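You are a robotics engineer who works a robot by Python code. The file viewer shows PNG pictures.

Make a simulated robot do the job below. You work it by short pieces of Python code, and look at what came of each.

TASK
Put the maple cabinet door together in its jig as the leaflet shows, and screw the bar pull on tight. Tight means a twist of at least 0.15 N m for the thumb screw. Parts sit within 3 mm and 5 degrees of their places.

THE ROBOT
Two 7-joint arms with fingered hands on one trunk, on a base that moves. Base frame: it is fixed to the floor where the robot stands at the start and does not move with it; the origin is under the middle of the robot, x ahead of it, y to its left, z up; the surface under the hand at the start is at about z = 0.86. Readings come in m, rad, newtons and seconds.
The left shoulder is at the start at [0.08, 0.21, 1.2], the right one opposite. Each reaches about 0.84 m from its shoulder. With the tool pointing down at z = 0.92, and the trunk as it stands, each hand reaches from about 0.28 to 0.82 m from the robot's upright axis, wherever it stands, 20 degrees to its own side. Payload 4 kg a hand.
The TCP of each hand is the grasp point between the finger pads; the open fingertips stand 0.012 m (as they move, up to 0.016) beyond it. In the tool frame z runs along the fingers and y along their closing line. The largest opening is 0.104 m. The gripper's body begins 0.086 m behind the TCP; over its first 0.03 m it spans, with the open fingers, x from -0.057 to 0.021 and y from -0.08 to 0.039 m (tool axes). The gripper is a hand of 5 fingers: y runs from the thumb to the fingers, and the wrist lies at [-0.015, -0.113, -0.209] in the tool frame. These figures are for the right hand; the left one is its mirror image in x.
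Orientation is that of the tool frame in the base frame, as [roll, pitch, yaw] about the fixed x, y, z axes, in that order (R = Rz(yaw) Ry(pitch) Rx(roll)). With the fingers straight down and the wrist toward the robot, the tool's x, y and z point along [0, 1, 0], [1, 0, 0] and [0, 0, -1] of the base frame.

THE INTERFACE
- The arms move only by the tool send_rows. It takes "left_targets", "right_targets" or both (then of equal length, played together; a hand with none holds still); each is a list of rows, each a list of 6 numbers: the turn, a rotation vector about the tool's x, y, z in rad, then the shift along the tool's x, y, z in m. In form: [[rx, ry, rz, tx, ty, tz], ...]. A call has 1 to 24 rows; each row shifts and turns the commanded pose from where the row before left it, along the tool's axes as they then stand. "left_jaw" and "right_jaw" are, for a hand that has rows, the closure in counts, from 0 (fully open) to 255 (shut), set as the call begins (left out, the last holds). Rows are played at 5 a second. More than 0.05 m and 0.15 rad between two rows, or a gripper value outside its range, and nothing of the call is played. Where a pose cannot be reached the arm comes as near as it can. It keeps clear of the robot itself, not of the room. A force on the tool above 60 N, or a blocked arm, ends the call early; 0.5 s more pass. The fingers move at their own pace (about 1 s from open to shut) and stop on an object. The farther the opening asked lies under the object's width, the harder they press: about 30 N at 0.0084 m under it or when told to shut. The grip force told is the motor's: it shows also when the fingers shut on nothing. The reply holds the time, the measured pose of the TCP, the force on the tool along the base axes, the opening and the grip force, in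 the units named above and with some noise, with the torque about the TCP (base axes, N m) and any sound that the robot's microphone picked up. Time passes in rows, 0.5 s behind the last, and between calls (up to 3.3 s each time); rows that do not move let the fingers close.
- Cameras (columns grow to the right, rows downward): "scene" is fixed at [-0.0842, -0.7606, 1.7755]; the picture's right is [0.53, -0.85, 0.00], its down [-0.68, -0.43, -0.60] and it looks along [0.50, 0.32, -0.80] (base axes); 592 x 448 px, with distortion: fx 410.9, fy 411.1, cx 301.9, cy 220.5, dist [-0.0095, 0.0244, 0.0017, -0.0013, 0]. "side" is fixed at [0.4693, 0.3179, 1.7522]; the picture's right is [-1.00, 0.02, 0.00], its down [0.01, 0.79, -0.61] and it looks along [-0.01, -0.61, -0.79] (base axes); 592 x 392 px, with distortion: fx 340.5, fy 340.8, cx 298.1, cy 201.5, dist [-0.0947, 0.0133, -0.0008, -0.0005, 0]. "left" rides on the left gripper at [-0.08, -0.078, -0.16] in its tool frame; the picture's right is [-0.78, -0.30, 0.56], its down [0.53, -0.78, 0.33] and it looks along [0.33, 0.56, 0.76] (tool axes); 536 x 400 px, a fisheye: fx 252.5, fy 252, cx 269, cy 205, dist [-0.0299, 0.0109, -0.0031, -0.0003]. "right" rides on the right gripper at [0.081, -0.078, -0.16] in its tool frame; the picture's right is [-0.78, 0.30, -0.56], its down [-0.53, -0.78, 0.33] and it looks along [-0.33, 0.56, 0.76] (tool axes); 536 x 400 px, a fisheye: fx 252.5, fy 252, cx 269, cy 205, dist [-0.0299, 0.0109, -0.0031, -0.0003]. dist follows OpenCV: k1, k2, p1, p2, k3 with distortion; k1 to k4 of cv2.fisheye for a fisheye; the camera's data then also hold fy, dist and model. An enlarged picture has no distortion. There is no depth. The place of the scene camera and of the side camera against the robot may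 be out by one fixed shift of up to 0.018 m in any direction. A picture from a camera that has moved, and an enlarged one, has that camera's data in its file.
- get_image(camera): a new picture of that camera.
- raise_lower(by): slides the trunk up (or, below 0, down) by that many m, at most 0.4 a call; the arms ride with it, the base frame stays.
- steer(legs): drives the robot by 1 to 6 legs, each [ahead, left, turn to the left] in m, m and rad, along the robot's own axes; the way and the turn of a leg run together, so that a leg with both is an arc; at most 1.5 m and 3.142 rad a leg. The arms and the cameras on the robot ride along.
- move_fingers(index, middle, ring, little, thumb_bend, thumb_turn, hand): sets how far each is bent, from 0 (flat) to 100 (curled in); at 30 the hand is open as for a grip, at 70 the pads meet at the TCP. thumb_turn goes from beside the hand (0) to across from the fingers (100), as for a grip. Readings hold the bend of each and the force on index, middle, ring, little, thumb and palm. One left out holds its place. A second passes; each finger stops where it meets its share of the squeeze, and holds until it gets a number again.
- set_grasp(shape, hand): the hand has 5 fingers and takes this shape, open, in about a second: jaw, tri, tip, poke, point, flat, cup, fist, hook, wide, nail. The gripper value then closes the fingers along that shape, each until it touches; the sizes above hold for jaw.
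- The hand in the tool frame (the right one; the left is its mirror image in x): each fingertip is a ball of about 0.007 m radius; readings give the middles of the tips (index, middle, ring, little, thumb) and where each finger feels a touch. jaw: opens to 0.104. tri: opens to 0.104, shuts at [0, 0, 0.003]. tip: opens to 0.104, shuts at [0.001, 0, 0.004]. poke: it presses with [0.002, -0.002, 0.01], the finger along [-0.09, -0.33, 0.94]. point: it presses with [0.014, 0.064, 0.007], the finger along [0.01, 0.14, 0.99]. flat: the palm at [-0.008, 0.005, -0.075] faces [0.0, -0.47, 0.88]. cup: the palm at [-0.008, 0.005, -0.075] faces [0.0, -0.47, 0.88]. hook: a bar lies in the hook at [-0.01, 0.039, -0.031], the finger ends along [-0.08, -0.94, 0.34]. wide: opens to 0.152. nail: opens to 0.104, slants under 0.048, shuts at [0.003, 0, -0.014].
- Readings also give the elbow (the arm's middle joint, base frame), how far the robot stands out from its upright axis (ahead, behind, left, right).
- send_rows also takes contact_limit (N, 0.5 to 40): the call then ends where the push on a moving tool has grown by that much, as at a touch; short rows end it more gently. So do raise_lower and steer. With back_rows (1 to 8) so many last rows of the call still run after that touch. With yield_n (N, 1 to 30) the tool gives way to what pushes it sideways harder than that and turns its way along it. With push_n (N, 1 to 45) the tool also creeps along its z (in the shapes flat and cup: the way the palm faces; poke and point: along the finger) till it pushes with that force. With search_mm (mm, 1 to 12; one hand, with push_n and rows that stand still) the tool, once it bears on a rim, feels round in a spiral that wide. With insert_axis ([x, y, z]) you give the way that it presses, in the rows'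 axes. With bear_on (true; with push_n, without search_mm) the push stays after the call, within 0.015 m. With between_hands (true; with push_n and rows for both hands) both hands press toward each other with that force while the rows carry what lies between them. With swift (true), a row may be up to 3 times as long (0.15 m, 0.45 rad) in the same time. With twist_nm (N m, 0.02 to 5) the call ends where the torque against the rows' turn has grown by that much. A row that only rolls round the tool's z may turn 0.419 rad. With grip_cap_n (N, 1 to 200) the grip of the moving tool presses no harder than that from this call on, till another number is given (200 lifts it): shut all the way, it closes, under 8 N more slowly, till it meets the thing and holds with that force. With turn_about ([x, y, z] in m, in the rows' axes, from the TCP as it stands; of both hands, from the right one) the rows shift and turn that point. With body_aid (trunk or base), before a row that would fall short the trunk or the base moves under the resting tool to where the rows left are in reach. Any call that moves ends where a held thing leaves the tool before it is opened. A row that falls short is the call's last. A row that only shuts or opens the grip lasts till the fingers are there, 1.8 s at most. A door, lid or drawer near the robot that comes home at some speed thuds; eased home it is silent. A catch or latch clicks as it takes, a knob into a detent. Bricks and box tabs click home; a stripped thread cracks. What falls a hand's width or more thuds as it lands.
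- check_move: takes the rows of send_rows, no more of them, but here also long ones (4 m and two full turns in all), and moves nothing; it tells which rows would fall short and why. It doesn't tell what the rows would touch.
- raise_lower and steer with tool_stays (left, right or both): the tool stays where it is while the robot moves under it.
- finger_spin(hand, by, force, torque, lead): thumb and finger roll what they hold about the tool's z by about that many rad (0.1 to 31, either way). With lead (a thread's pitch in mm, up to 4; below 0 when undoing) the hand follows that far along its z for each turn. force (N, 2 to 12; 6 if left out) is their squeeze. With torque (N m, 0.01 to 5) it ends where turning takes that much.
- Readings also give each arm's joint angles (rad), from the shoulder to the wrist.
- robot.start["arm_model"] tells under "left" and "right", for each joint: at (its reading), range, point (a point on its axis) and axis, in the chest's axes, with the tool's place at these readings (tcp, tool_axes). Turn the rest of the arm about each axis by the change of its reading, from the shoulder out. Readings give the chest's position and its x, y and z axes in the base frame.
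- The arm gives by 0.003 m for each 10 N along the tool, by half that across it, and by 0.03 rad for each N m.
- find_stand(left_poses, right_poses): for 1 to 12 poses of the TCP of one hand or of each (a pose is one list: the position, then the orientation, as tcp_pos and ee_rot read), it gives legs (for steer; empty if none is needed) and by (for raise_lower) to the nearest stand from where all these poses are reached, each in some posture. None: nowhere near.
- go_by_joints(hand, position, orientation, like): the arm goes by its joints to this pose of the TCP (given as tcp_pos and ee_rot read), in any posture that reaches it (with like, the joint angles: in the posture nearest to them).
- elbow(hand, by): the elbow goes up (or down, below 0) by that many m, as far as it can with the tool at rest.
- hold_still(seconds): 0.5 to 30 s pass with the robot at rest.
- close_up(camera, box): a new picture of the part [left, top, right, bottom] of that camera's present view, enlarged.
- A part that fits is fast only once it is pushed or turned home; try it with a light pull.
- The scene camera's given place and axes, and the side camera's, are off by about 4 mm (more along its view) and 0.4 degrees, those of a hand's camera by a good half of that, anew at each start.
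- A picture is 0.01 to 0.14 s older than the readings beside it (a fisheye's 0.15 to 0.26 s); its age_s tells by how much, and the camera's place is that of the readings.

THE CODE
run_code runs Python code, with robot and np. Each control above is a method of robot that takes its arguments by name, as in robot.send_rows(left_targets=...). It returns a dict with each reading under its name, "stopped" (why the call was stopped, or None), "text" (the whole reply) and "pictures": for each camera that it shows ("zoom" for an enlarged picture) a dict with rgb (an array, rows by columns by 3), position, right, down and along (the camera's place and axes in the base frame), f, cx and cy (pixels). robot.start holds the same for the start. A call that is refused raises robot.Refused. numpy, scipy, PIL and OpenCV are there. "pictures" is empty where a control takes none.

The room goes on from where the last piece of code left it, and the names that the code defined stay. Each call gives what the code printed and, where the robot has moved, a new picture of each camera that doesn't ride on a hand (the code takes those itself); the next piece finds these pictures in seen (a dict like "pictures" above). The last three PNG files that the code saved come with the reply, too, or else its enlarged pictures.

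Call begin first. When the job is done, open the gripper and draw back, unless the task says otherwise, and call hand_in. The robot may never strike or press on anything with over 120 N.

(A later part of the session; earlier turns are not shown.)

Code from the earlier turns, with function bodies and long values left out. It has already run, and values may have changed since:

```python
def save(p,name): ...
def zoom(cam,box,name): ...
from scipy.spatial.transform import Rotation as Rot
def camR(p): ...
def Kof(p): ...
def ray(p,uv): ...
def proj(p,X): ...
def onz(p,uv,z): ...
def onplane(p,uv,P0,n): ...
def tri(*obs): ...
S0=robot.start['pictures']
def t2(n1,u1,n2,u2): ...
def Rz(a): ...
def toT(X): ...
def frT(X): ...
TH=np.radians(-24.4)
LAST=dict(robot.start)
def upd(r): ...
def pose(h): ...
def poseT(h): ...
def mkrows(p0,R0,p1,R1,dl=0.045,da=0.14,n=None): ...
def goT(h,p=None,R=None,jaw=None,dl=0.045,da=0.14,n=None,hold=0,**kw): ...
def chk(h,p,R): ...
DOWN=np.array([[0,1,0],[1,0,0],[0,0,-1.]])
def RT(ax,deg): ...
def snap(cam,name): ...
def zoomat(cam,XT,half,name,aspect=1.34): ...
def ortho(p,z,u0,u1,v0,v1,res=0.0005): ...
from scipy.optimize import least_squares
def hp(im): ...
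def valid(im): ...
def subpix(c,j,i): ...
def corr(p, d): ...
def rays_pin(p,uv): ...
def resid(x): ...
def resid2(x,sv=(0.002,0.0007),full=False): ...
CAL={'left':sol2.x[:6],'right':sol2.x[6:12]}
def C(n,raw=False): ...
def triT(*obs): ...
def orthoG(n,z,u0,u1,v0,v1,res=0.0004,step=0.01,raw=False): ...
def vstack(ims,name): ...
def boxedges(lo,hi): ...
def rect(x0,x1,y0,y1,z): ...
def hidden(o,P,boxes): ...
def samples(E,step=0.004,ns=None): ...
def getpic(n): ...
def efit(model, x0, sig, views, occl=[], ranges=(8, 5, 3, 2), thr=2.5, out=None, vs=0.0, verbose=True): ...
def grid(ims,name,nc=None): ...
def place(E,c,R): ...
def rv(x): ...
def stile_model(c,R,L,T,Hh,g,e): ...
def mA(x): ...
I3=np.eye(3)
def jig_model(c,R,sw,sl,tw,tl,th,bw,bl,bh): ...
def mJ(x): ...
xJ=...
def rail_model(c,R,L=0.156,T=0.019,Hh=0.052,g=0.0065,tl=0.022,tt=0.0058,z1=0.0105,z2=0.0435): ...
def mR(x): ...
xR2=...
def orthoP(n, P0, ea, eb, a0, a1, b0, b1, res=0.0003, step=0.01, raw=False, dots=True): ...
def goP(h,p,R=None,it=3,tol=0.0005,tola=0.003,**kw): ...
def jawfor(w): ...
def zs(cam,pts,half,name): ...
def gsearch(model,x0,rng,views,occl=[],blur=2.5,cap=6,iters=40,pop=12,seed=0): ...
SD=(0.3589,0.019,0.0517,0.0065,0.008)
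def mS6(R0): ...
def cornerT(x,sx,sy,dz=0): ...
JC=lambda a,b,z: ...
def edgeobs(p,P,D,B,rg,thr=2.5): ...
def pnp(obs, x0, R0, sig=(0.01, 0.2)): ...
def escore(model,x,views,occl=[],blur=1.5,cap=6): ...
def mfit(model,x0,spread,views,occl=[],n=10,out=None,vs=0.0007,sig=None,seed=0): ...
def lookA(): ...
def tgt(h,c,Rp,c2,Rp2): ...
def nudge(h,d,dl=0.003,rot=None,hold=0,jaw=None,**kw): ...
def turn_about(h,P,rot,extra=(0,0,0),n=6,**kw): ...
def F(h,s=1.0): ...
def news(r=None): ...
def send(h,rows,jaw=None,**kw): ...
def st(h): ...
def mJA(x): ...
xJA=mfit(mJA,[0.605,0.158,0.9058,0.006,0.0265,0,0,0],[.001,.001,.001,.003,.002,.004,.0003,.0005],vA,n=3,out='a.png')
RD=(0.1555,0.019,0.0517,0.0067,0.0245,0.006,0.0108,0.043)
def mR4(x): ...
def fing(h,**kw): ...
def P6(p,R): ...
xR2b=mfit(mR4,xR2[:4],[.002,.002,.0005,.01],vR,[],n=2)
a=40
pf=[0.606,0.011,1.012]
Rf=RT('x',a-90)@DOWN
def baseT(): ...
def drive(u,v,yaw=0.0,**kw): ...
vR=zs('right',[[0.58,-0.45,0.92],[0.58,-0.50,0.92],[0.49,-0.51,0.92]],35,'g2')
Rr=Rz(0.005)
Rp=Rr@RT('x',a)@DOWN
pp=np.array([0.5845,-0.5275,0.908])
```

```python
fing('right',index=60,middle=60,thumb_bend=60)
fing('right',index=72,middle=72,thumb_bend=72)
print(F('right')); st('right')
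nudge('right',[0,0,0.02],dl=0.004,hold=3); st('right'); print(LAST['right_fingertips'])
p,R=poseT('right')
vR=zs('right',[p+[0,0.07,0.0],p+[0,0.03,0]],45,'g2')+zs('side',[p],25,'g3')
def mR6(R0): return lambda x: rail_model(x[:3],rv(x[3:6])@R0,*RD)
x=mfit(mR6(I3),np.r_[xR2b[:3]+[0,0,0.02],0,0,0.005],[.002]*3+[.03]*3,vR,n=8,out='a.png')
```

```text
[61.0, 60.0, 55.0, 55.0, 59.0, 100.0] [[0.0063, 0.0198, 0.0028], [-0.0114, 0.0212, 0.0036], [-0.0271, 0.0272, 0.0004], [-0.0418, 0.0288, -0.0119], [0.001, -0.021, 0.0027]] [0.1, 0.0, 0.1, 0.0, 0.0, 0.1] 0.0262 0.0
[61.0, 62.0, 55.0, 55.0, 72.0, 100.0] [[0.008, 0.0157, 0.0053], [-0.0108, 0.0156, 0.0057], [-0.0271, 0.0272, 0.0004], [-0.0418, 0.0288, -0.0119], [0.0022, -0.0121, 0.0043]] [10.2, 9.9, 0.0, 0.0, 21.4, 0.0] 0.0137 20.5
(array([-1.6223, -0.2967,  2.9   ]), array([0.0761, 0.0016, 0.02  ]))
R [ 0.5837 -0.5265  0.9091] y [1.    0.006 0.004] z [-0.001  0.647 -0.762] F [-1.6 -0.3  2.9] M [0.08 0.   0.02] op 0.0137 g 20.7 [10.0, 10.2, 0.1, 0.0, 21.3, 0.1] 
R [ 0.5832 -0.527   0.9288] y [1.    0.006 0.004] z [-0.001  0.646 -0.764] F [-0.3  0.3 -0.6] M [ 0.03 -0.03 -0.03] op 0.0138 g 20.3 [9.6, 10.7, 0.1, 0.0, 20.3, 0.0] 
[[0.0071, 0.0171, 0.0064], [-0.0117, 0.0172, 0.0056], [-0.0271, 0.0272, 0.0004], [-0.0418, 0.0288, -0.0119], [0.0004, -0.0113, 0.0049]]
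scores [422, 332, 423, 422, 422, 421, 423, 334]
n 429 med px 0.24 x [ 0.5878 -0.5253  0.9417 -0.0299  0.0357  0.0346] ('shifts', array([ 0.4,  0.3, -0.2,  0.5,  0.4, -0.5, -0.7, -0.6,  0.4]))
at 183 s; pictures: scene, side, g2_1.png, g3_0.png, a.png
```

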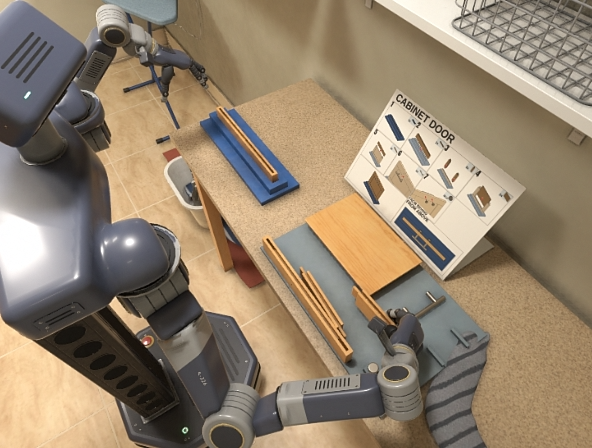

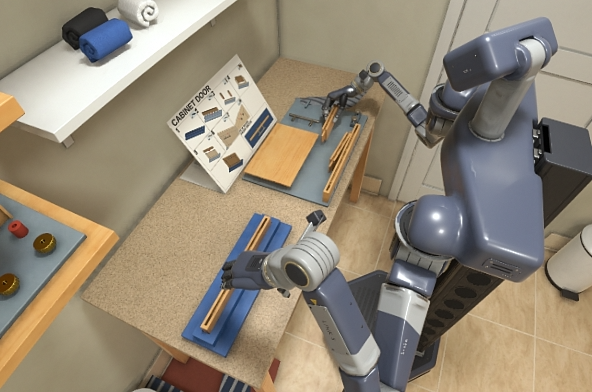

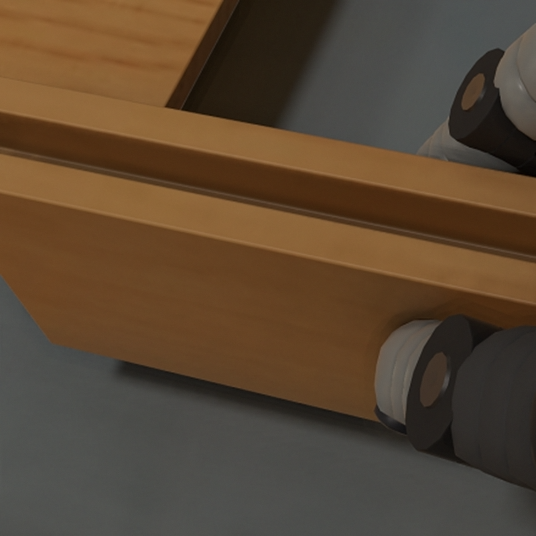

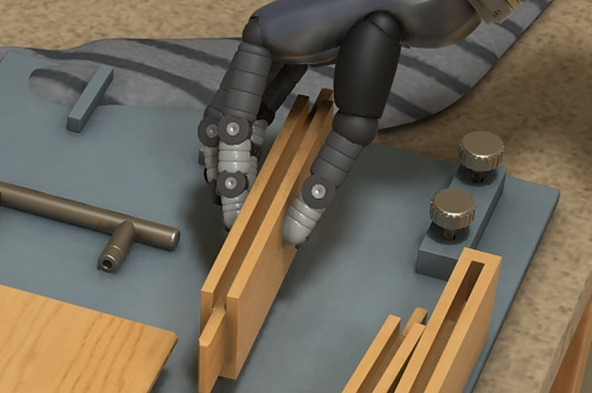

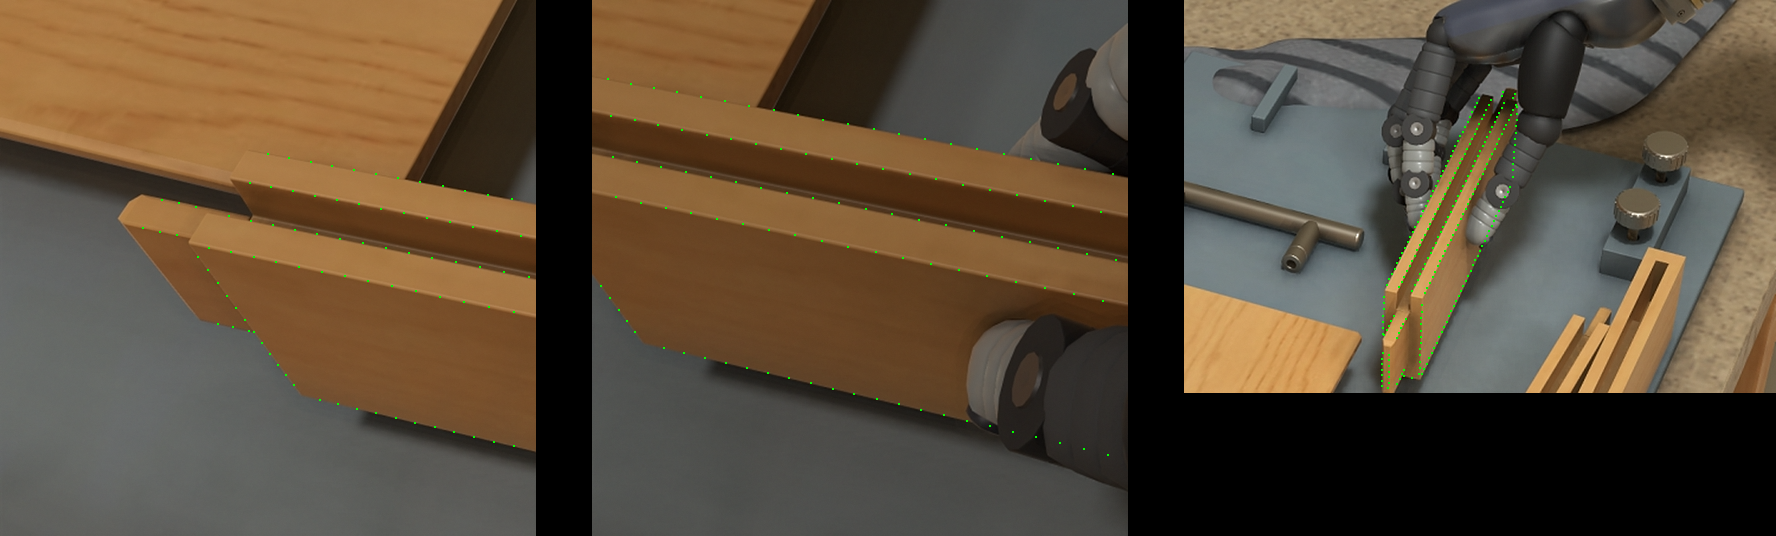

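```python
def inhand(h,c,Rp):
    p,R=poseT(h); return R.T@(c-p),R.T@Rp
def partpose(h,ih):
    p,R=poseT(h); return p+R@ih[0],R@ih[1]
def toolfor(ih,c,Rp):
    R=Rp@ih[1].T; return np.array(c)-R@ih[0],R
IH=inhand('right',x[:3],rv(x[3:6]))
nudge('right',[-0.02,0.02,0.12],dl=0.02)
RJ=Rz(xJA[3]); cA=xJA[:3]+RJ@np.array([xJA[6],xJA[7],xJA[4]]); print(cA)
RrR=RJ@RT('x',-90); cR=cA+RJ@np.array([0,-0.1277,0.0778])
pt,Rt=toolfor(IH,cR+[0,0,0.06],RrR); print(pt,Rt)
goT('right',[0.54,-0.24,1.08],Rt,dl=0.025,da=0.08); st('right'); print(toT(LAST['right_elbow']),LAST['right_joint angles'])
```

```text
[0.6057 0.1558 0.9342]
[0.6025 0.015  1.0732] [[-0.009   0.9985  0.0536]
 [ 0.6681  0.0459 -0.7427]
 [-0.7441  0.0291 -0.6675]]
  >> right hand out of reach, approached as far as the arm can: row 20 (row 20: the arm would meet the robot's body; short by 0.01 m and 0.052 rad)
R [ 0.5434 -0.2491  1.0794] y [0.999 0.038 0.027] z [ 0.046 -0.704 -0.708] F [ 1.6 -0.7 -0.4] M [ 0.04  0.02 -0.02] op 0.0138 g 20.7 [9.7, 10.6, 0.1, 0.0, 20.3, 0.1] 
[ 0.466  -0.3995  1.3251] [0.182, 1.991, -1.719, 1.943, 1.229, -2.016, 1.312]
at 190 s; pictures: scene, side
```

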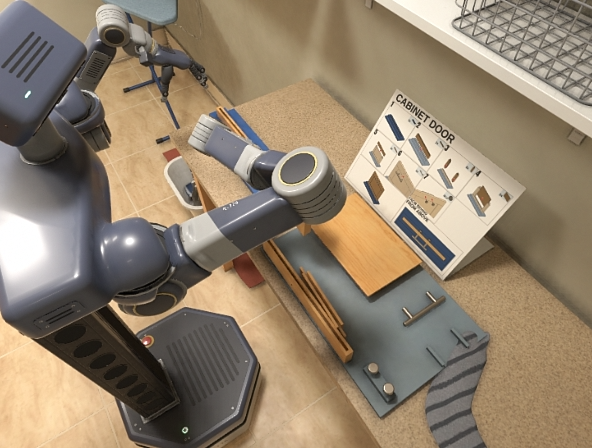

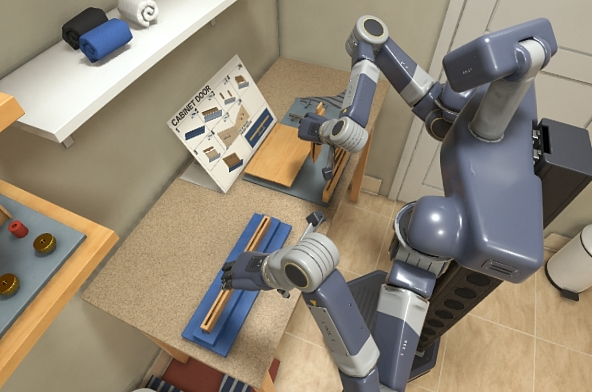

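```python
AM=robot.start['arm_model']
def fk(h,q):
    m=AM[h]; R=np.eye(3); t=np.zeros(3); pts_=[];axs=[]
    for i in range(7):
        P=np.array(m['point'][i]); ax=np.array(m['axis'][i]); ax=ax/np.linalg.norm(ax)
        pts_.append(R@P+t); axs.append(R@ax)
        Ri=rv(ax*(q[i]-m['at'][i])); t=R@(P-Ri@P)+t; R=R@Ri
    u,s,vt=np.linalg.svd(np.array(m['tool_axes']).T)
    return R@np.array(m['tcp'])+t,R@(u@vt),np.array(pts_),np.array(axs)
def chestT():
    return toT(LAST['chest position']),Rz(TH).T@np.array(LAST['chest axes']).T
for h in('left','right'):
    c,Rc=chestT(); p,R,P_,_=fk(h,LAST[h+'_joint angles']); print(c+Rc@p,poseT(h)[0],np.linalg.norm(Rot.from_matrix((Rc@R).T@poseT(h)[1]).as_rotvec()))
def ik(h,p,R,base,cz=1.2,q0=None,w=0.02):
    Rc=Rz(base[2]); c=np.array([base[0],base[1],cz]); pl=Rc.T@(np.array(p)-c); Rl=Rc.T@R
    lo,hi=np.array(AM[h]['range']).T; mid=(lo+hi)/2; half=(hi-lo)/2
    q0=np.clip(np.array(LAST[h+'_joint angles'] if q0 is None else q0),lo+1e-3,hi-1e-3)
    def f(q):
        a,b,_,_=fk(h,q); return np.r_[(a-pl)*10,Rot.from_matrix(b.T@Rl).as_rotvec()*2,w*((q-mid)/half)**3]
    s=least_squares(f,q0,bounds=(lo,hi),max_nfev=60); a,b,P_,_=fk(h,s.x)
    return s.x,np.linalg.norm(s.fun[:6]),np.minimum(s.x-lo,hi-s.x).min(),c+P_@Rc.T
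pt,Rt=toolfor(IH,cR,RrR)
for b in[(0.0,0.0,0),(0.0,0.1,0),(0.0,0.2,0),(0.06,0.1,0),(0.06,0.2,0),(-0.05,0.2,0)]:
    for cz in(1.2,1.3):
        q,e,mg,P_=ik('right',pt,Rt,b,cz); print(b,cz,q.round(2),round(e,3),round(mg,2),P_[3].round(2))
```

```text
[0.4815 0.2388 1.099 ] [0.4837 0.2374 1.0997] 0.005099456897090152
[ 0.5412 -0.2469  1.08  ] [ 0.5434 -0.2491  1.0794] 0.0014652285941833129
(0.0, 0.0, 0) 1.2 [-0.36  1.49 -1.58  0.76  0.52 -1.77  0.71] 0.0 0.24 [ 0.36 -0.12  1.18]
(0.0, 0.0, 0) 1.3 [-0.43  1.21 -1.27  0.62  0.11 -1.66  0.72] 0.001 0.35 [ 0.34 -0.11  1.19]
(0.0, 0.1, 0) 1.2 [-0.01  1.58 -1.74  1.15  0.68 -1.75  0.81] 0.0 0.26 [ 0.38 -0.12  1.21]
(0.0, 0.1, 0) 1.3 [-0.04  1.17 -1.44  1.05  0.16 -1.72  0.72] 0.0 0.29 [ 0.35 -0.12  1.18]
(0.0, 0.2, 0) 1.2 [ 0.31  1.56 -1.7   1.39  0.58 -1.7   0.75] 0.0 0.3 [ 0.36 -0.12  1.2 ]
(0.0, 0.2, 0) 1.3 [ 0.29  1.05 -1.4   1.29  0.   -1.67  0.57] 0.0 0.34 [ 0.32 -0.1   1.15]
(0.06, 0.1, 0) 1.2 [ 0.    1.72 -1.9   1.4   0.9  -1.81  1.04] 0.0 0.2 [ 0.43 -0.13  1.25]
(0.06, 0.1, 0) 1.3 [-0.02  1.46 -1.95  1.3   0.69 -1.75  1.12] 0.0 0.25 [ 0.44 -0.12  1.27]
(0.06, 0.2, 0) 1.2 [ 0.34  1.69 -1.83  1.64  0.75 -1.77  0.97] 0.0 0.24 [ 0.41 -0.13  1.24]
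(0.06, 0.2, 0) 1.3 [ 0.33  1.39 -1.9   1.54  0.47 -1.73  1.02] 0.0 0.27 [ 0.41 -0.12  1.25]
(-0.05, 0.2, 0) 1.2 [ 0.22  1.37 -1.42  1.15  0.3  -1.65  0.5 ] 0.0 0.36 [ 0.31 -0.09  1.14]
(-0.05, 0.2, 0) 1.3 [ 0.07  0.91 -0.88  1.05 -0.35 -1.49  0.32] 0.0 0.52 [ 0.25 -0.04  1.11]
at 190 s; pictures: none, as the robot has not moved
```

```python
print('ironing board foot',toT(onz(corr(S0['scene'],CAL['scene']),(165,138),0.02)),toT(onz(corr(S0['scene'],CAL['scene']),(175,75),0.02)),'basket',toT(onz(corr(S0['scene'],CAL['scene']),(165,170),0.3)))
drive(0.0,0.10); st('right')
pt,Rt=toolfor(IH,cR+[0,0.003,0.045],RrR)
goT('right',pt,Rt,dl=0.02,da=0.05); st('right'); print(LAST['right_joint angles'],LAST['right_fingertips'])
p,R=poseT('right'); c,Rp_=partpose('right',IH)
vR=zs('right',[c+[0,-0.026,-0.085],c+[0,-0.026,-0.04]],40,'g2')+zs('side',[c+[0,-0.026,-0.03]],32,'g3')+zs('scene',[c+[0,-0.026,-0.03]],38,'g4')
x=mfit(mR6(RrR),np.r_[c,Rot.from_matrix(Rp_@RrR.T).as_rotvec()],[.002]*3+[.02]*3,vR,n=5,out='a.png'); print(c)
```

```text
ironing board foot [0.5738 1.3817 0.02  ] [0.8873 1.9773 0.02  ] basket [0.4341 0.8268 0.3   ]
base [-0.0013  0.1021 -0.0011]
R [ 0.4179 -0.0204  1.08  ] y [0.999 0.041 0.027] z [ 0.049 -0.705 -0.708] F [ 0.1  0.4 -0.2] M [ 0.   -0.03 -0.01] op 0.0138 g 20.4 [9.7, 10.6, 0.0, 0.0, 20.3, 0.0] 
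R [0.6022 0.0162 1.0582] y [0.999 0.044 0.027] z [ 0.051 -0.739 -0.671] F [ 0.4 -0.   0. ] M [ 0.01 -0.    0.03] op 0.0138 g 19.9 [9.8, 10.6, 0.0, 0.0, 20.3, 0.0] 
[-0.033, 1.833, -1.948, 1.189, 0.99, -1.676, 0.867] [[0.0071, 0.0171, 0.0064], [-0.0117, 0.0172, 0.0056], [-0.0271, 0.0272, 0.0004], [-0.0418, 0.0288, -0.0119], [0.0004, -0.0113, 0.0049]]
scores [397, 306, 396, 395, 396]
n 417 med px 0.24 x [ 0.6078  0.0297  1.0581  0.0242  0.0113 -0.0068] ('shifts', array([ 0. ,  0.1,  0.1,  0.1, -0.1,  0.1,  0. , -0.2,  0.2, -0.2,  0.2, -0.5]))
[0.6063 0.0294 1.0571]
at 195 s; pictures: scene, side, g3_0.png, g4_0.png, a.png
```

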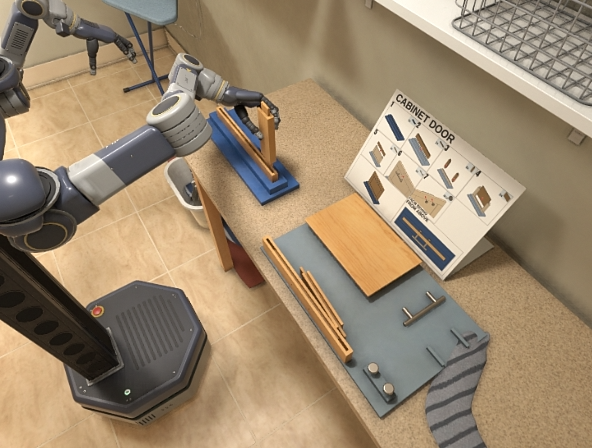

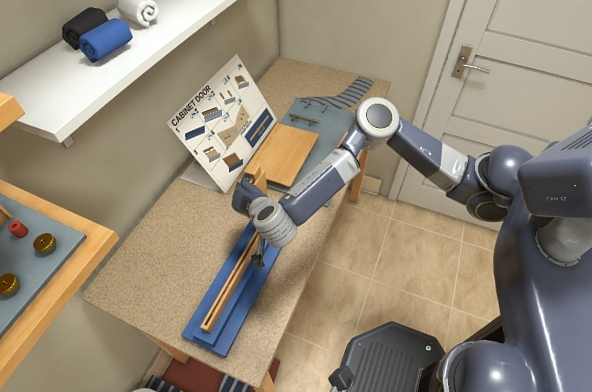

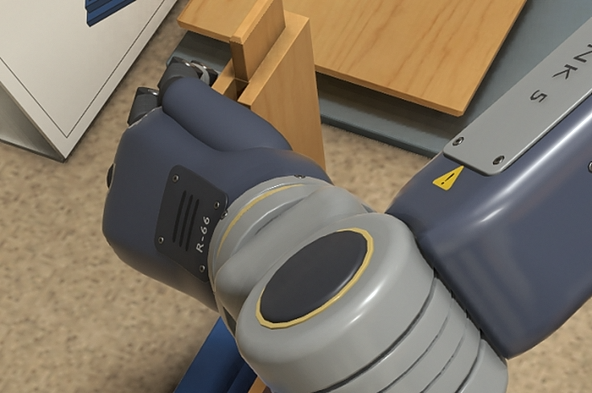

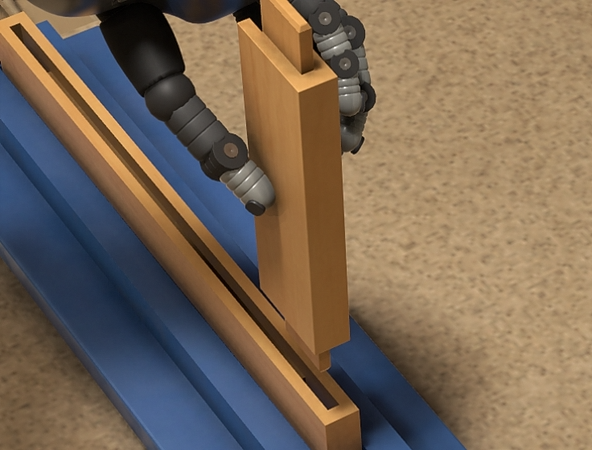

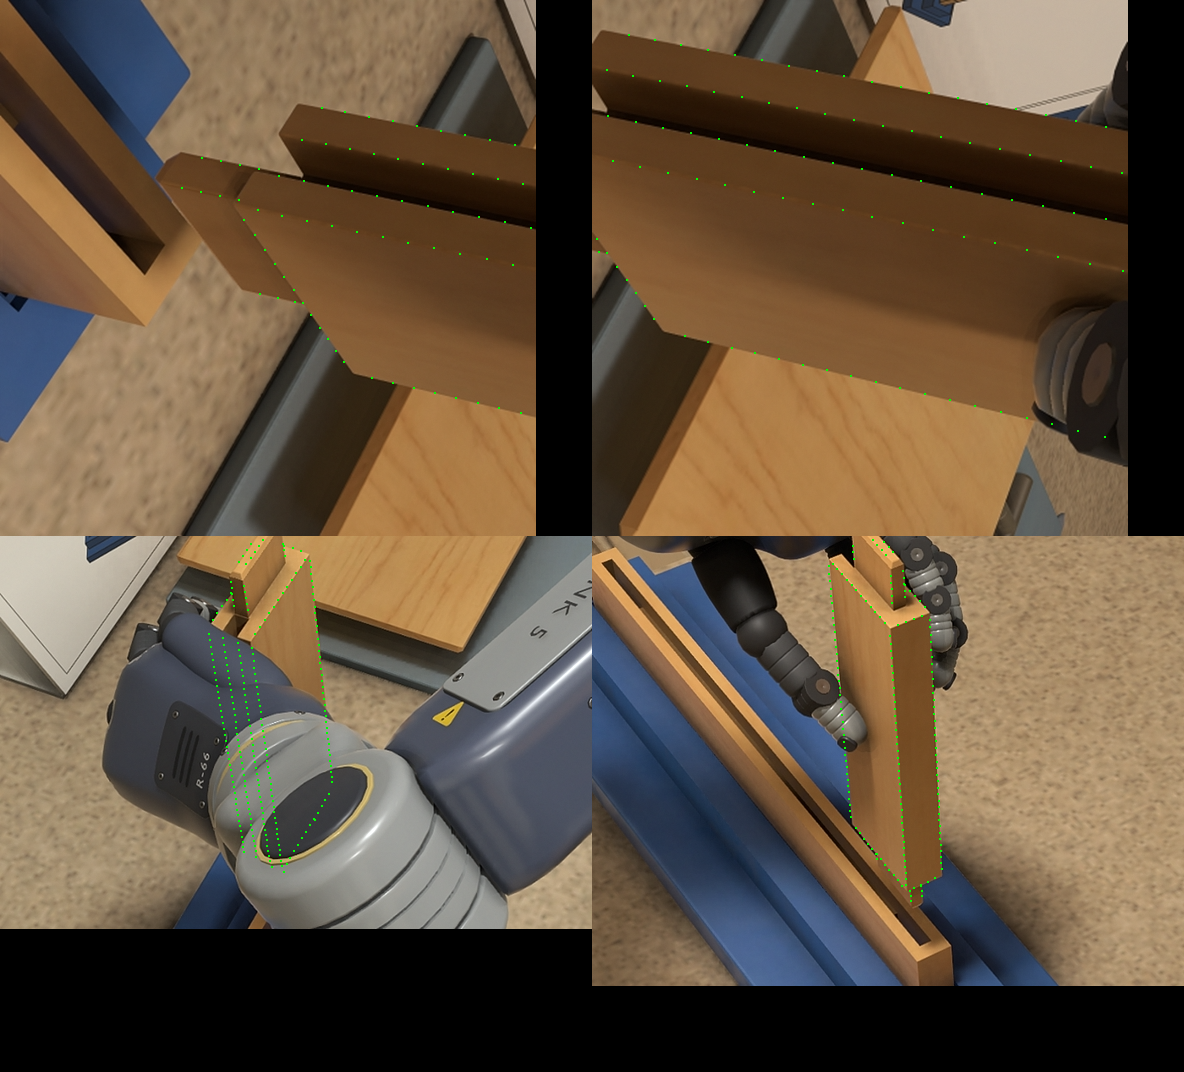

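```python
def shiftpart(h,c,Rp,c2,Rp2,dl=0.003,da=0.02,**kw):
    pt,Rt=tgt(h,c,Rp,c2,Rp2); return goT(h,pt,Rt,dl=dl,da=da,**kw)
def mRA(R0):
    def m(x):
        E,B=rail_model(x[:3],rv(x[3:6])@R0,*RD); E2,B2=stile_model(cA+x[6:9],RJ@rv([0,x[9],0]),*SD); E3,B3=jig_model(xJA[:3]+x[6:9],RJ,*xJ[4:],0.018)
        return E+E2+E3[:12],B+B2+B3
    return m
def railrel(x,R0,s):
    # tenon tip centre relative to the mortise's mouth centre (mm), in jig axes
    tip=x[:3]+rv(x[3:6])@R0@np.array([0,s*(0.0778+0.0245),-0.0269]); mouth=cA+x[6:9]+RJ@np.array([0,-s*(0.1277+0.0269),0])
    print('tip-mouth mm',(RJ.T@(tip-mouth)*1000).round(2),'rot',x[3:6].round(4)); return RJ.T@(tip-mouth)
shiftpart('right',x[:3],rv(x[3:6])@RrR,cR+[0,0.002,0.0285],RrR,hold=2); st('right')
def lookR():
    c=cR+[0,0,0.0]
    return zs('right',[cR+[0,-0.026,-0.078],cR+[0,-0.026,-0.02]],36,'g2')+zs('side',[cR+[0,-0.026,0.06]],25,'g3')+zs('scene',[cR+[0,-0.026,-0.03]],38,'g4')
vR=lookR(); sgR=[.001]*3+[.01]*3+[.0007]*3+[.01]
x=mfit(mRA(RrR),np.r_[cR+[0,0.002,0.0285],0,0,0,0,0,0,0],sgR,vR,n=4,out='a.png'); d=railrel(x,RrR,1)
```

```text
R [0.6022 0.0155 1.0403] y [0.998 0.053 0.04 ] z [ 0.066 -0.756 -0.651] F [ 0.1  0.4 -0.9] M [0.03 0.06 0.01] op 0.0138 g 20.5 [9.6, 10.6, 0.0, 0.0, 20.4, 0.0] 
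scores [628, 627, 624, 626]
n 662 med px 0.25 x [ 0.6071  0.0301  1.0397  0.0008 -0.0041  0.0027  0.0002  0.0009 -0.0008 -0.004 ] ('shifts', array([-0.4, -0.3, -0.2, -0.4, -0.4, -0. ,  0.3, -0.7,  0.5,  0.5,  1.1, -0.6]))
tip-mouth mm [0.84 1.08 4.  ] rot [ 0.0008 -0.0041  0.0027]
at 196 s; pictures: scene, side, g3_0.png, g4_0.png, a.png
```

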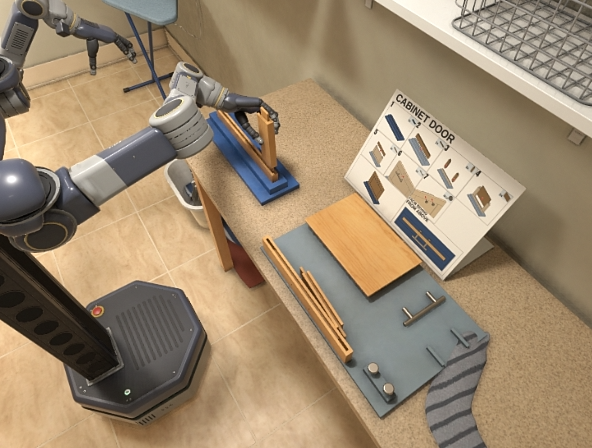

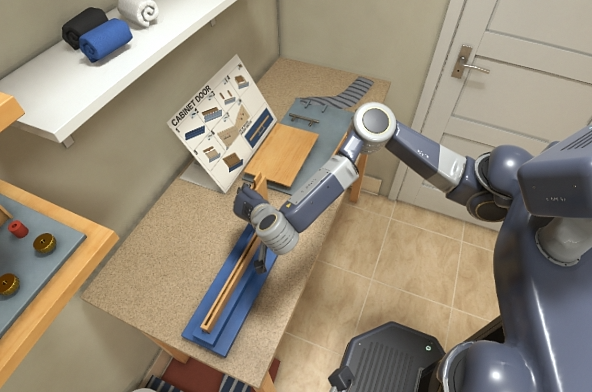

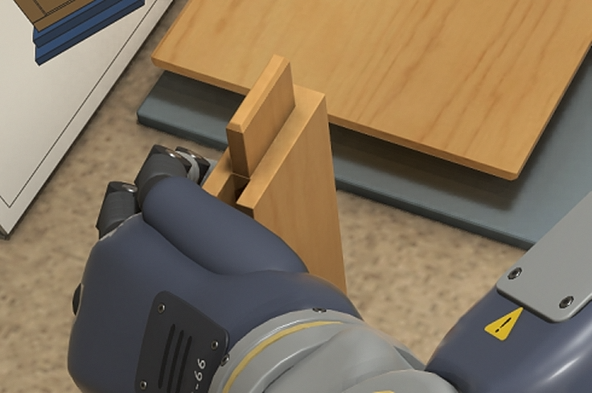

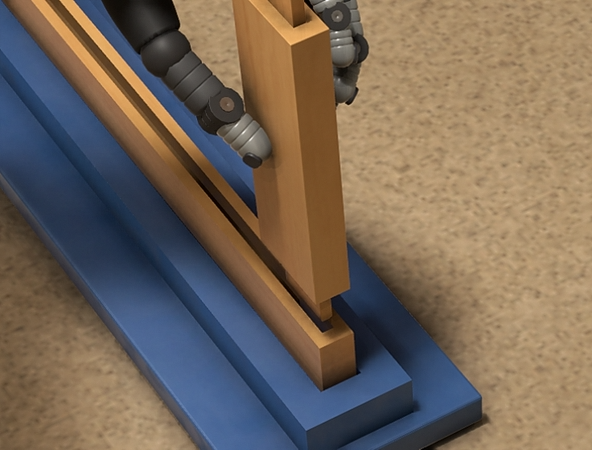

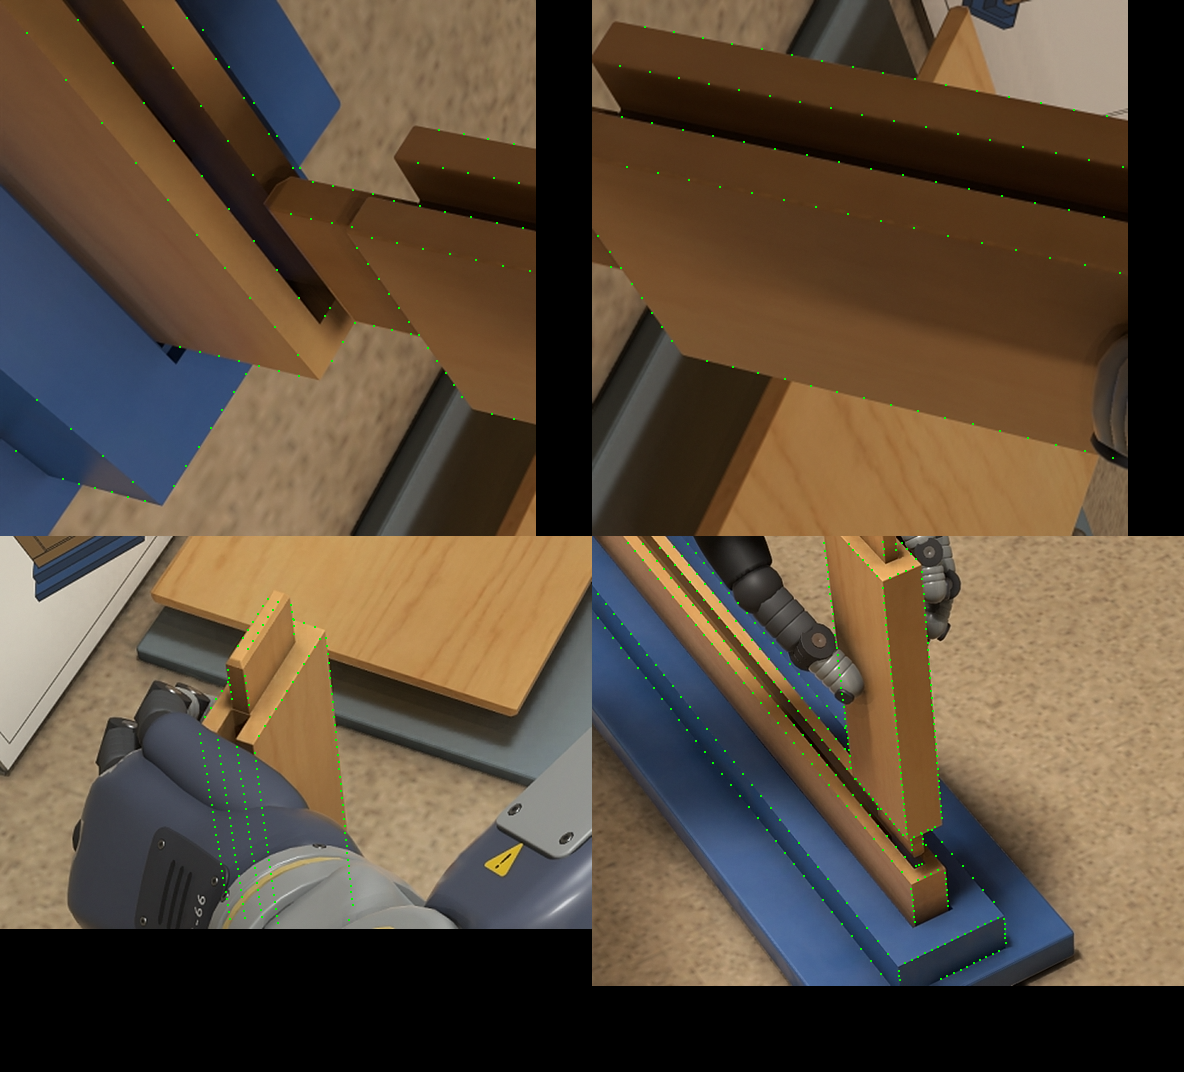

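```python
nudge('right',[-0.0007,-0.0004,0])
for i in range(4):
    nudge('right',[0,0,-0.004],dl=0.001,contact_limit=5); st('right')
    if LAST['stopped']: break
vR=lookR(); x0=x.copy(); x0[2]=poseT('right')[0][2]-0.0006
x=mfit(mRA(RrR),x0,sgR,vR,n=3,out='a.png'); d=railrel(x,RrR,1)
```

```text
R [0.601  0.0167 1.0366] y [0.998 0.053 0.04 ] z [ 0.066 -0.756 -0.651] F [-0.5 -0.2 -1.5] M [0.03 0.05 0.  ] op 0.0138 g 20.4 [9.7, 10.6, 0.1, 0.1, 20.3, 0.0] 
R [0.6017 0.0161 1.0316] y [0.998 0.052 0.038] z [ 0.065 -0.756 -0.651] F [ 0.3  0.3 -0.6] M [0.04 0.03 0.01] op 0.0138 g 20.3 [9.6, 10.6, 0.1, 0.1, 20.3, 0.0] 
R [0.6024 0.0167 1.0289] y [0.998 0.053 0.04 ] z [ 0.066 -0.755 -0.652] F [-0.4  0.9 -0.8] M [0.06 0.02 0.05] op 0.0138 g 20.0 [9.7, 10.5, 0.0, 0.1, 20.4, 0.1] 
R [0.6023 0.0165 1.0252] y [0.998 0.053 0.04 ] z [ 0.066 -0.755 -0.652] F [-0.3 -0.1 -1.6] M [0.02 0.01 0.02] op 0.0138 g 20.3 [9.6, 10.7, 0.1, 0.1, 20.4, 0.0] 
scores [589, 590, 586]
n 637 med px 0.24 x [ 0.6072  0.0297  1.0243  0.0023  0.0014  0.0011  0.0002  0.0012 -0.0005 -0.0024] ('shifts', array([-0.4, -0.1, -0.6, -0.5, -0.1,  0. ,  0.4, -0.4,  0.6,  0.2,  0.4, -0.1]))
tip-mouth mm [  0.35   0.6  -11.76] rot [0.0023 0.0014 0.0011]
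at 203 s; pictures: scene, side, g3_0.png, g4_0.png, a.png
```

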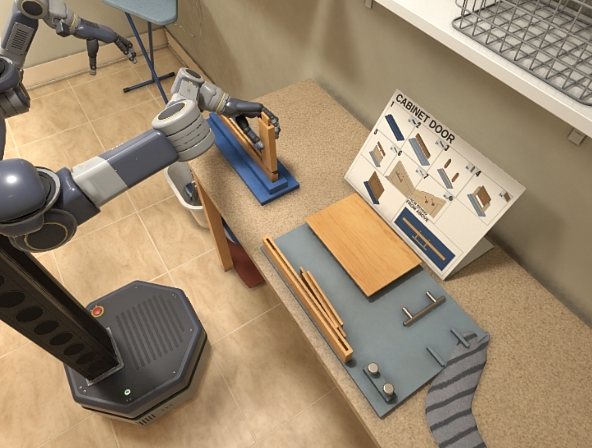

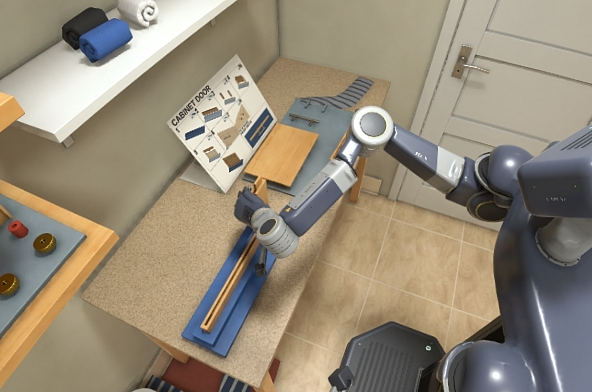

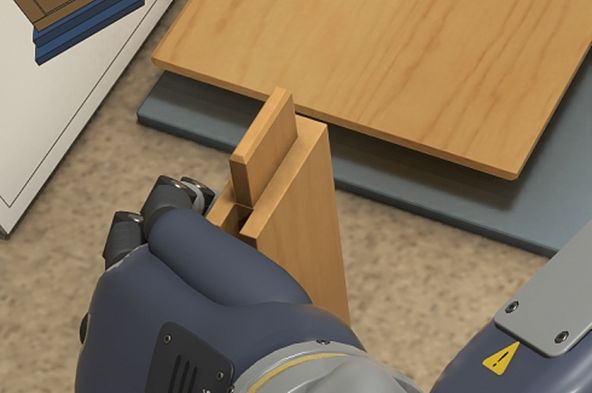

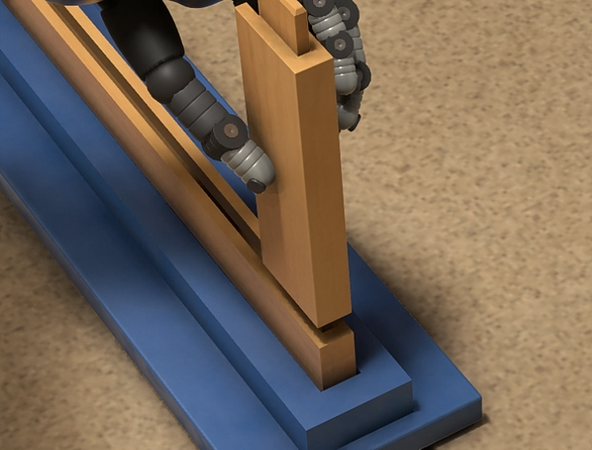

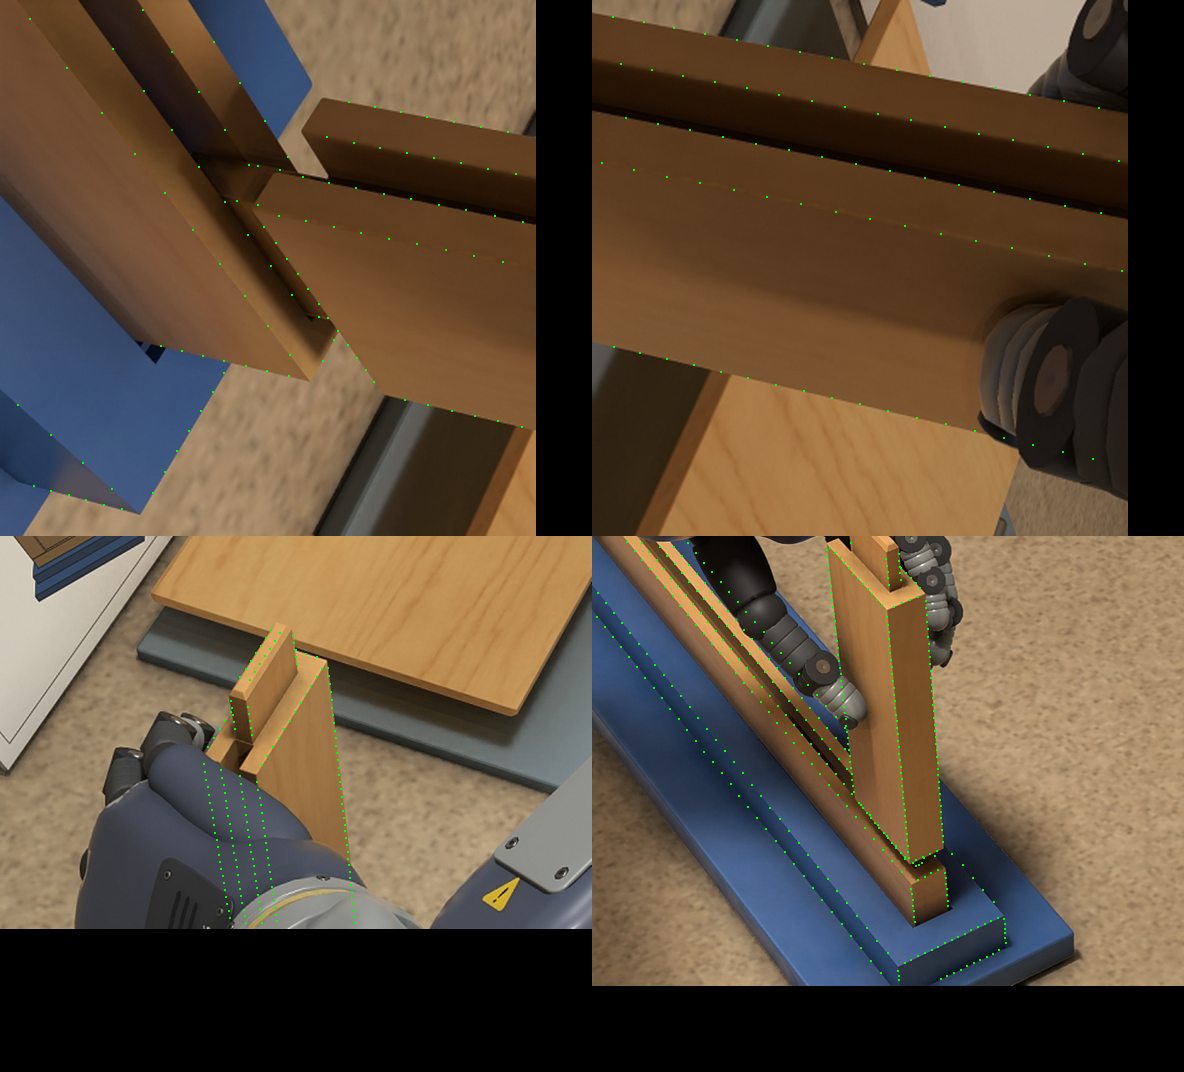

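```python
nudge('right',[-0.0002,-0.0003,0])
for i in range(7):
    nudge('right',[0,0,-0.003],dl=0.001,contact_limit=10); st('right')
    if LAST['stopped'] or toT(LAST['right_ft_force'])[2]>10: break
vR=lookR(); x0=x.copy(); x0[2]=poseT('right')[0][2]-0.0006
x=mfit(mRA(RrR),x0,sgR,vR,n=3,out='a.png'); d=railrel(x,RrR,1)
```

```text
R [0.6027 0.0153 1.0224] y [0.998 0.053 0.04 ] z [ 0.066 -0.755 -0.652] F [-1.  -0.  -1.1] M [ 0.03 -0.03  0.01] op 0.0138 g 20.7 [9.7, 10.7, 0.0, 0.0, 20.4, 0.0] 
R [0.6021 0.0162 1.0192] y [0.998 0.053 0.04 ] z [ 0.066 -0.755 -0.652] F [-0.1  0.3 -1.1] M [ 0.01  0.   -0.01] op 0.0138 g 20.6 [9.5, 10.7, 0.0, 0.0, 20.3, 0.1] 
R [0.602  0.0146 1.0166] y [0.998 0.053 0.04 ] z [ 0.066 -0.755 -0.652] F [-0.6  0.2 -0.7] M [-0.02  0.04  0.05] op 0.0138 g 20.5 [9.6, 10.6, 0.0, 0.0, 20.4, 0.0] 
R [0.6023 0.0168 1.0128] y [0.998 0.053 0.04 ] z [ 0.066 -0.755 -0.652] F [ 0.5 -0.6 -1.3] M [ 0.04 -0.02  0.03] op 0.0138 g 20.7 [9.5, 10.5, 0.1, 0.0, 20.3, 0.0] 
R [0.6024 0.0159 1.0108] y [0.998 0.053 0.044] z [ 0.069 -0.757 -0.649] F [ 0.9 -1.8  4.4] M [-0.03 -0.01 -0.07] op 0.0142 g 20.8 [9.9, 10.8, 0.0, 0.0, 20.7, 0.0] 
R [0.6019 0.0169 1.0093] y [0.997 0.054 0.047] z [ 0.072 -0.756 -0.651] F [-1.4  1.6  8.9] M [-0.04 -0.03 -0.06] op 0.0142 g 21.7 [10.2, 11.1, 0.0, 0.0, 22.0, 0.1] 
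R [0.6039 0.0166 1.0095] y [0.998 0.052 0.048] z [ 0.071 -0.757 -0.649] F [ 0.1  1.6 10.3] M [-0.02 -0.07 -0.07] op 0.0147 g 22.2 [10.4, 11.1, 0.1, 0.1, 22.5, 0.0] 
scores [540, 540, 539]
n 605 med px 0.26 x [ 0.6076  0.0295  1.0116  0.0048  0.0142  0.0096 -0.0002  0.0015 -0.0004 -0.0005] ('shifts', array([-1.1,  0.5,  0.1, -1.1,  0.3,  0. ,  0.6, -0.4,  0.9,  0.7,  0.1, -0.2]))
tip-mouth mm [  0.04   0.31 -24.55] rot [0.0048 0.0142 0.0096]
at 210 s; pictures: scene, side, g3_0.png, g4_0.png, a.png
```

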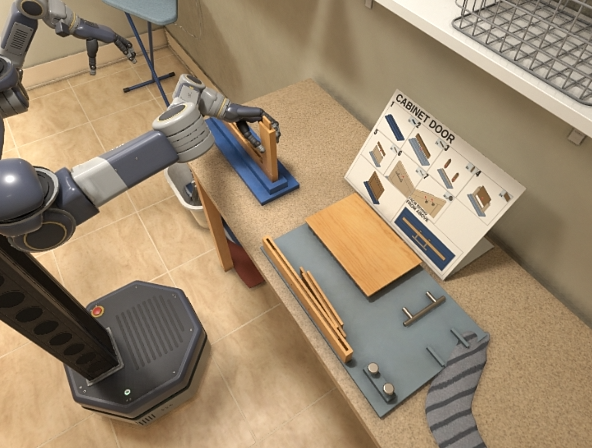

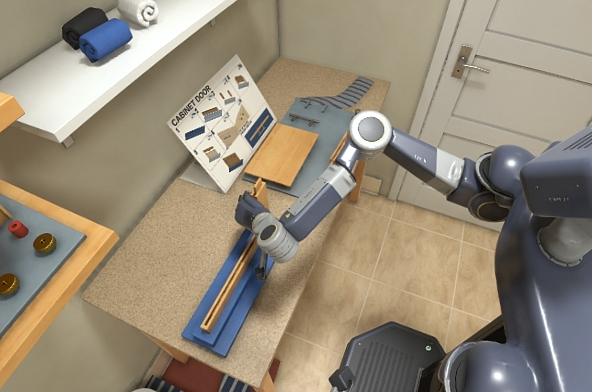

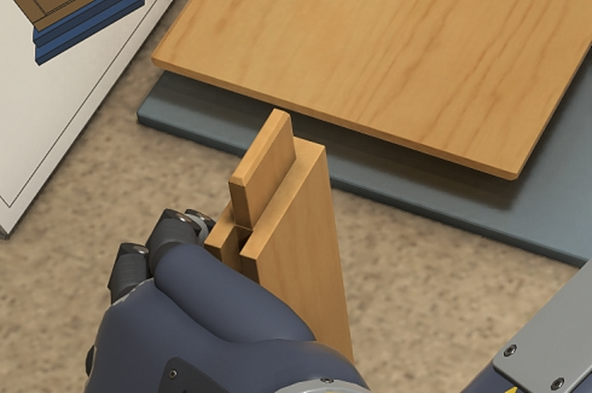

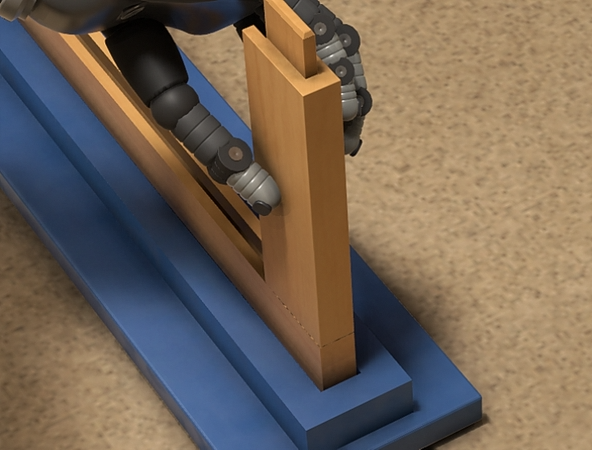

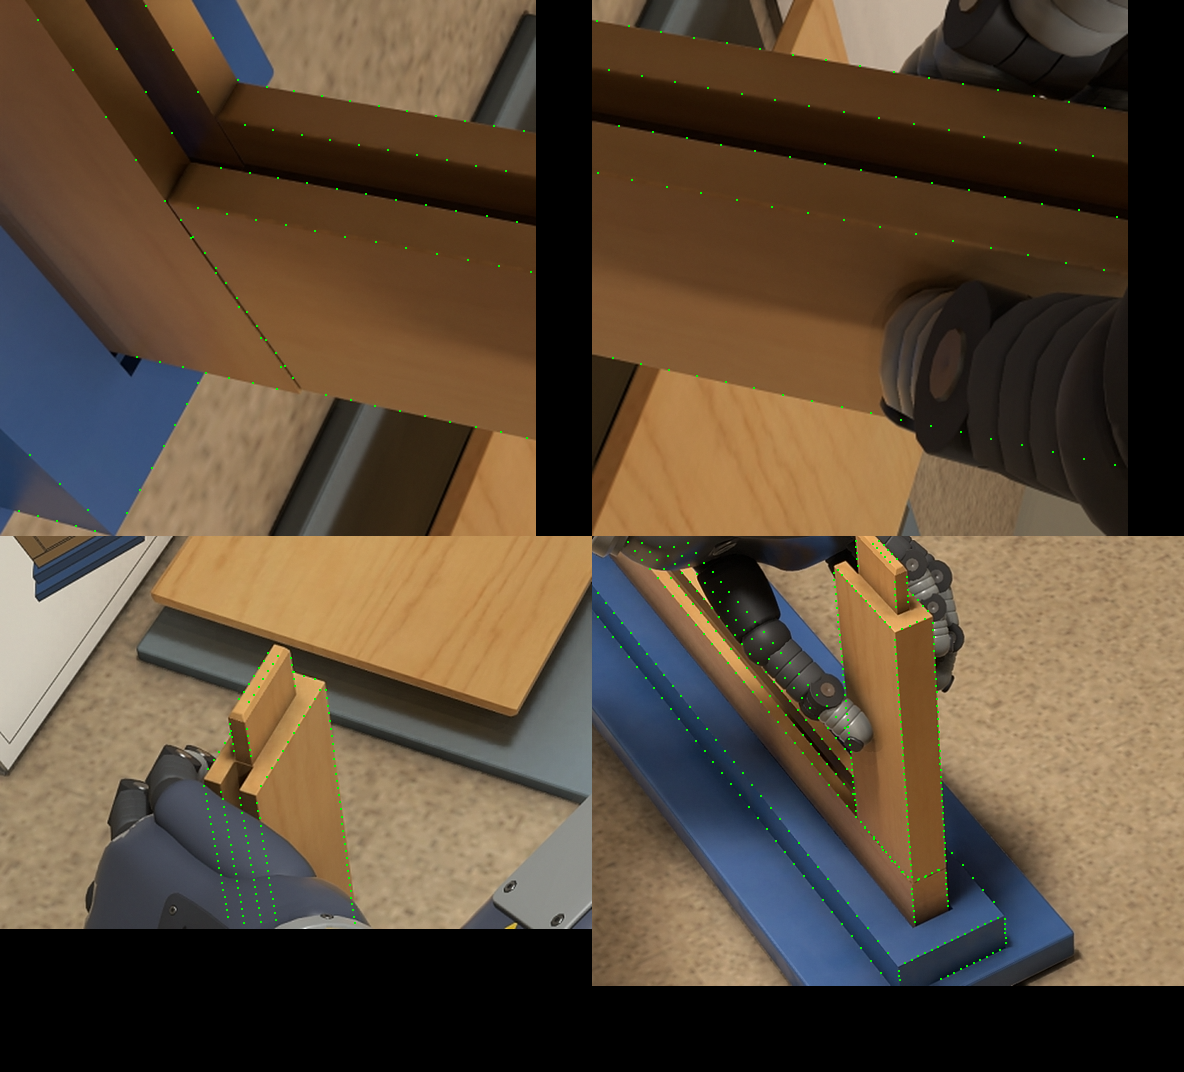

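```python
nudge('right',[0,0,0.006],dl=0.002); print(poseT('right')[0],F('right'))
nudge('right',[0,0,0.003],dl=0.001); print(poseT('right')[0],F('right'))
nudge('right',[0,0,0.002],dl=0.001); print(poseT('right')[0],F('right'))
zoomat('right',cR+[0,-0.026,-0.078],36,'e0',1.0)
nudge('right',[-0.0005,0,-0.014],dl=0.001,contact_limit=12); st('right')
zoomat('right',cR+[0,-0.026,-0.078],36,'e1',1.0); grid(['e0','e1'],'a.png')
```

```text
[0.6014 0.0166 1.0085] (array([0.4478, 1.1914, 1.5   ]), array([ 0.0497,  0.0115, -0.06  ]))
[0.6034 0.0139 1.013 ] (array([-0.1483,  0.8112, -1.4   ]), array([ 0.067 , -0.0025, -0.04  ]))
[0.6032 0.0156 1.0118] (array([ 0.3305, -0.7285, -1.7   ]), array([0.0232, 0.0215, 0.01  ]))
  >> stopped in row 14 (right hand): the force on the tool changed by as much as was asked; the commanded pose now lies on the row's line, as far along as the tool got
R [0.6018 0.0156 1.0093] y [0.998 0.051 0.046] z [ 0.068 -0.758 -0.649] F [0.  0.1 1.7] M [ 0.02 -0.02 -0.06] op 0.0145 g 20.0 [9.7, 11.1, 0.0, 0.1, 21.2, 0.0] STOP
at 220 s; pictures: scene, side, e0.png, e1.png, a.png
```

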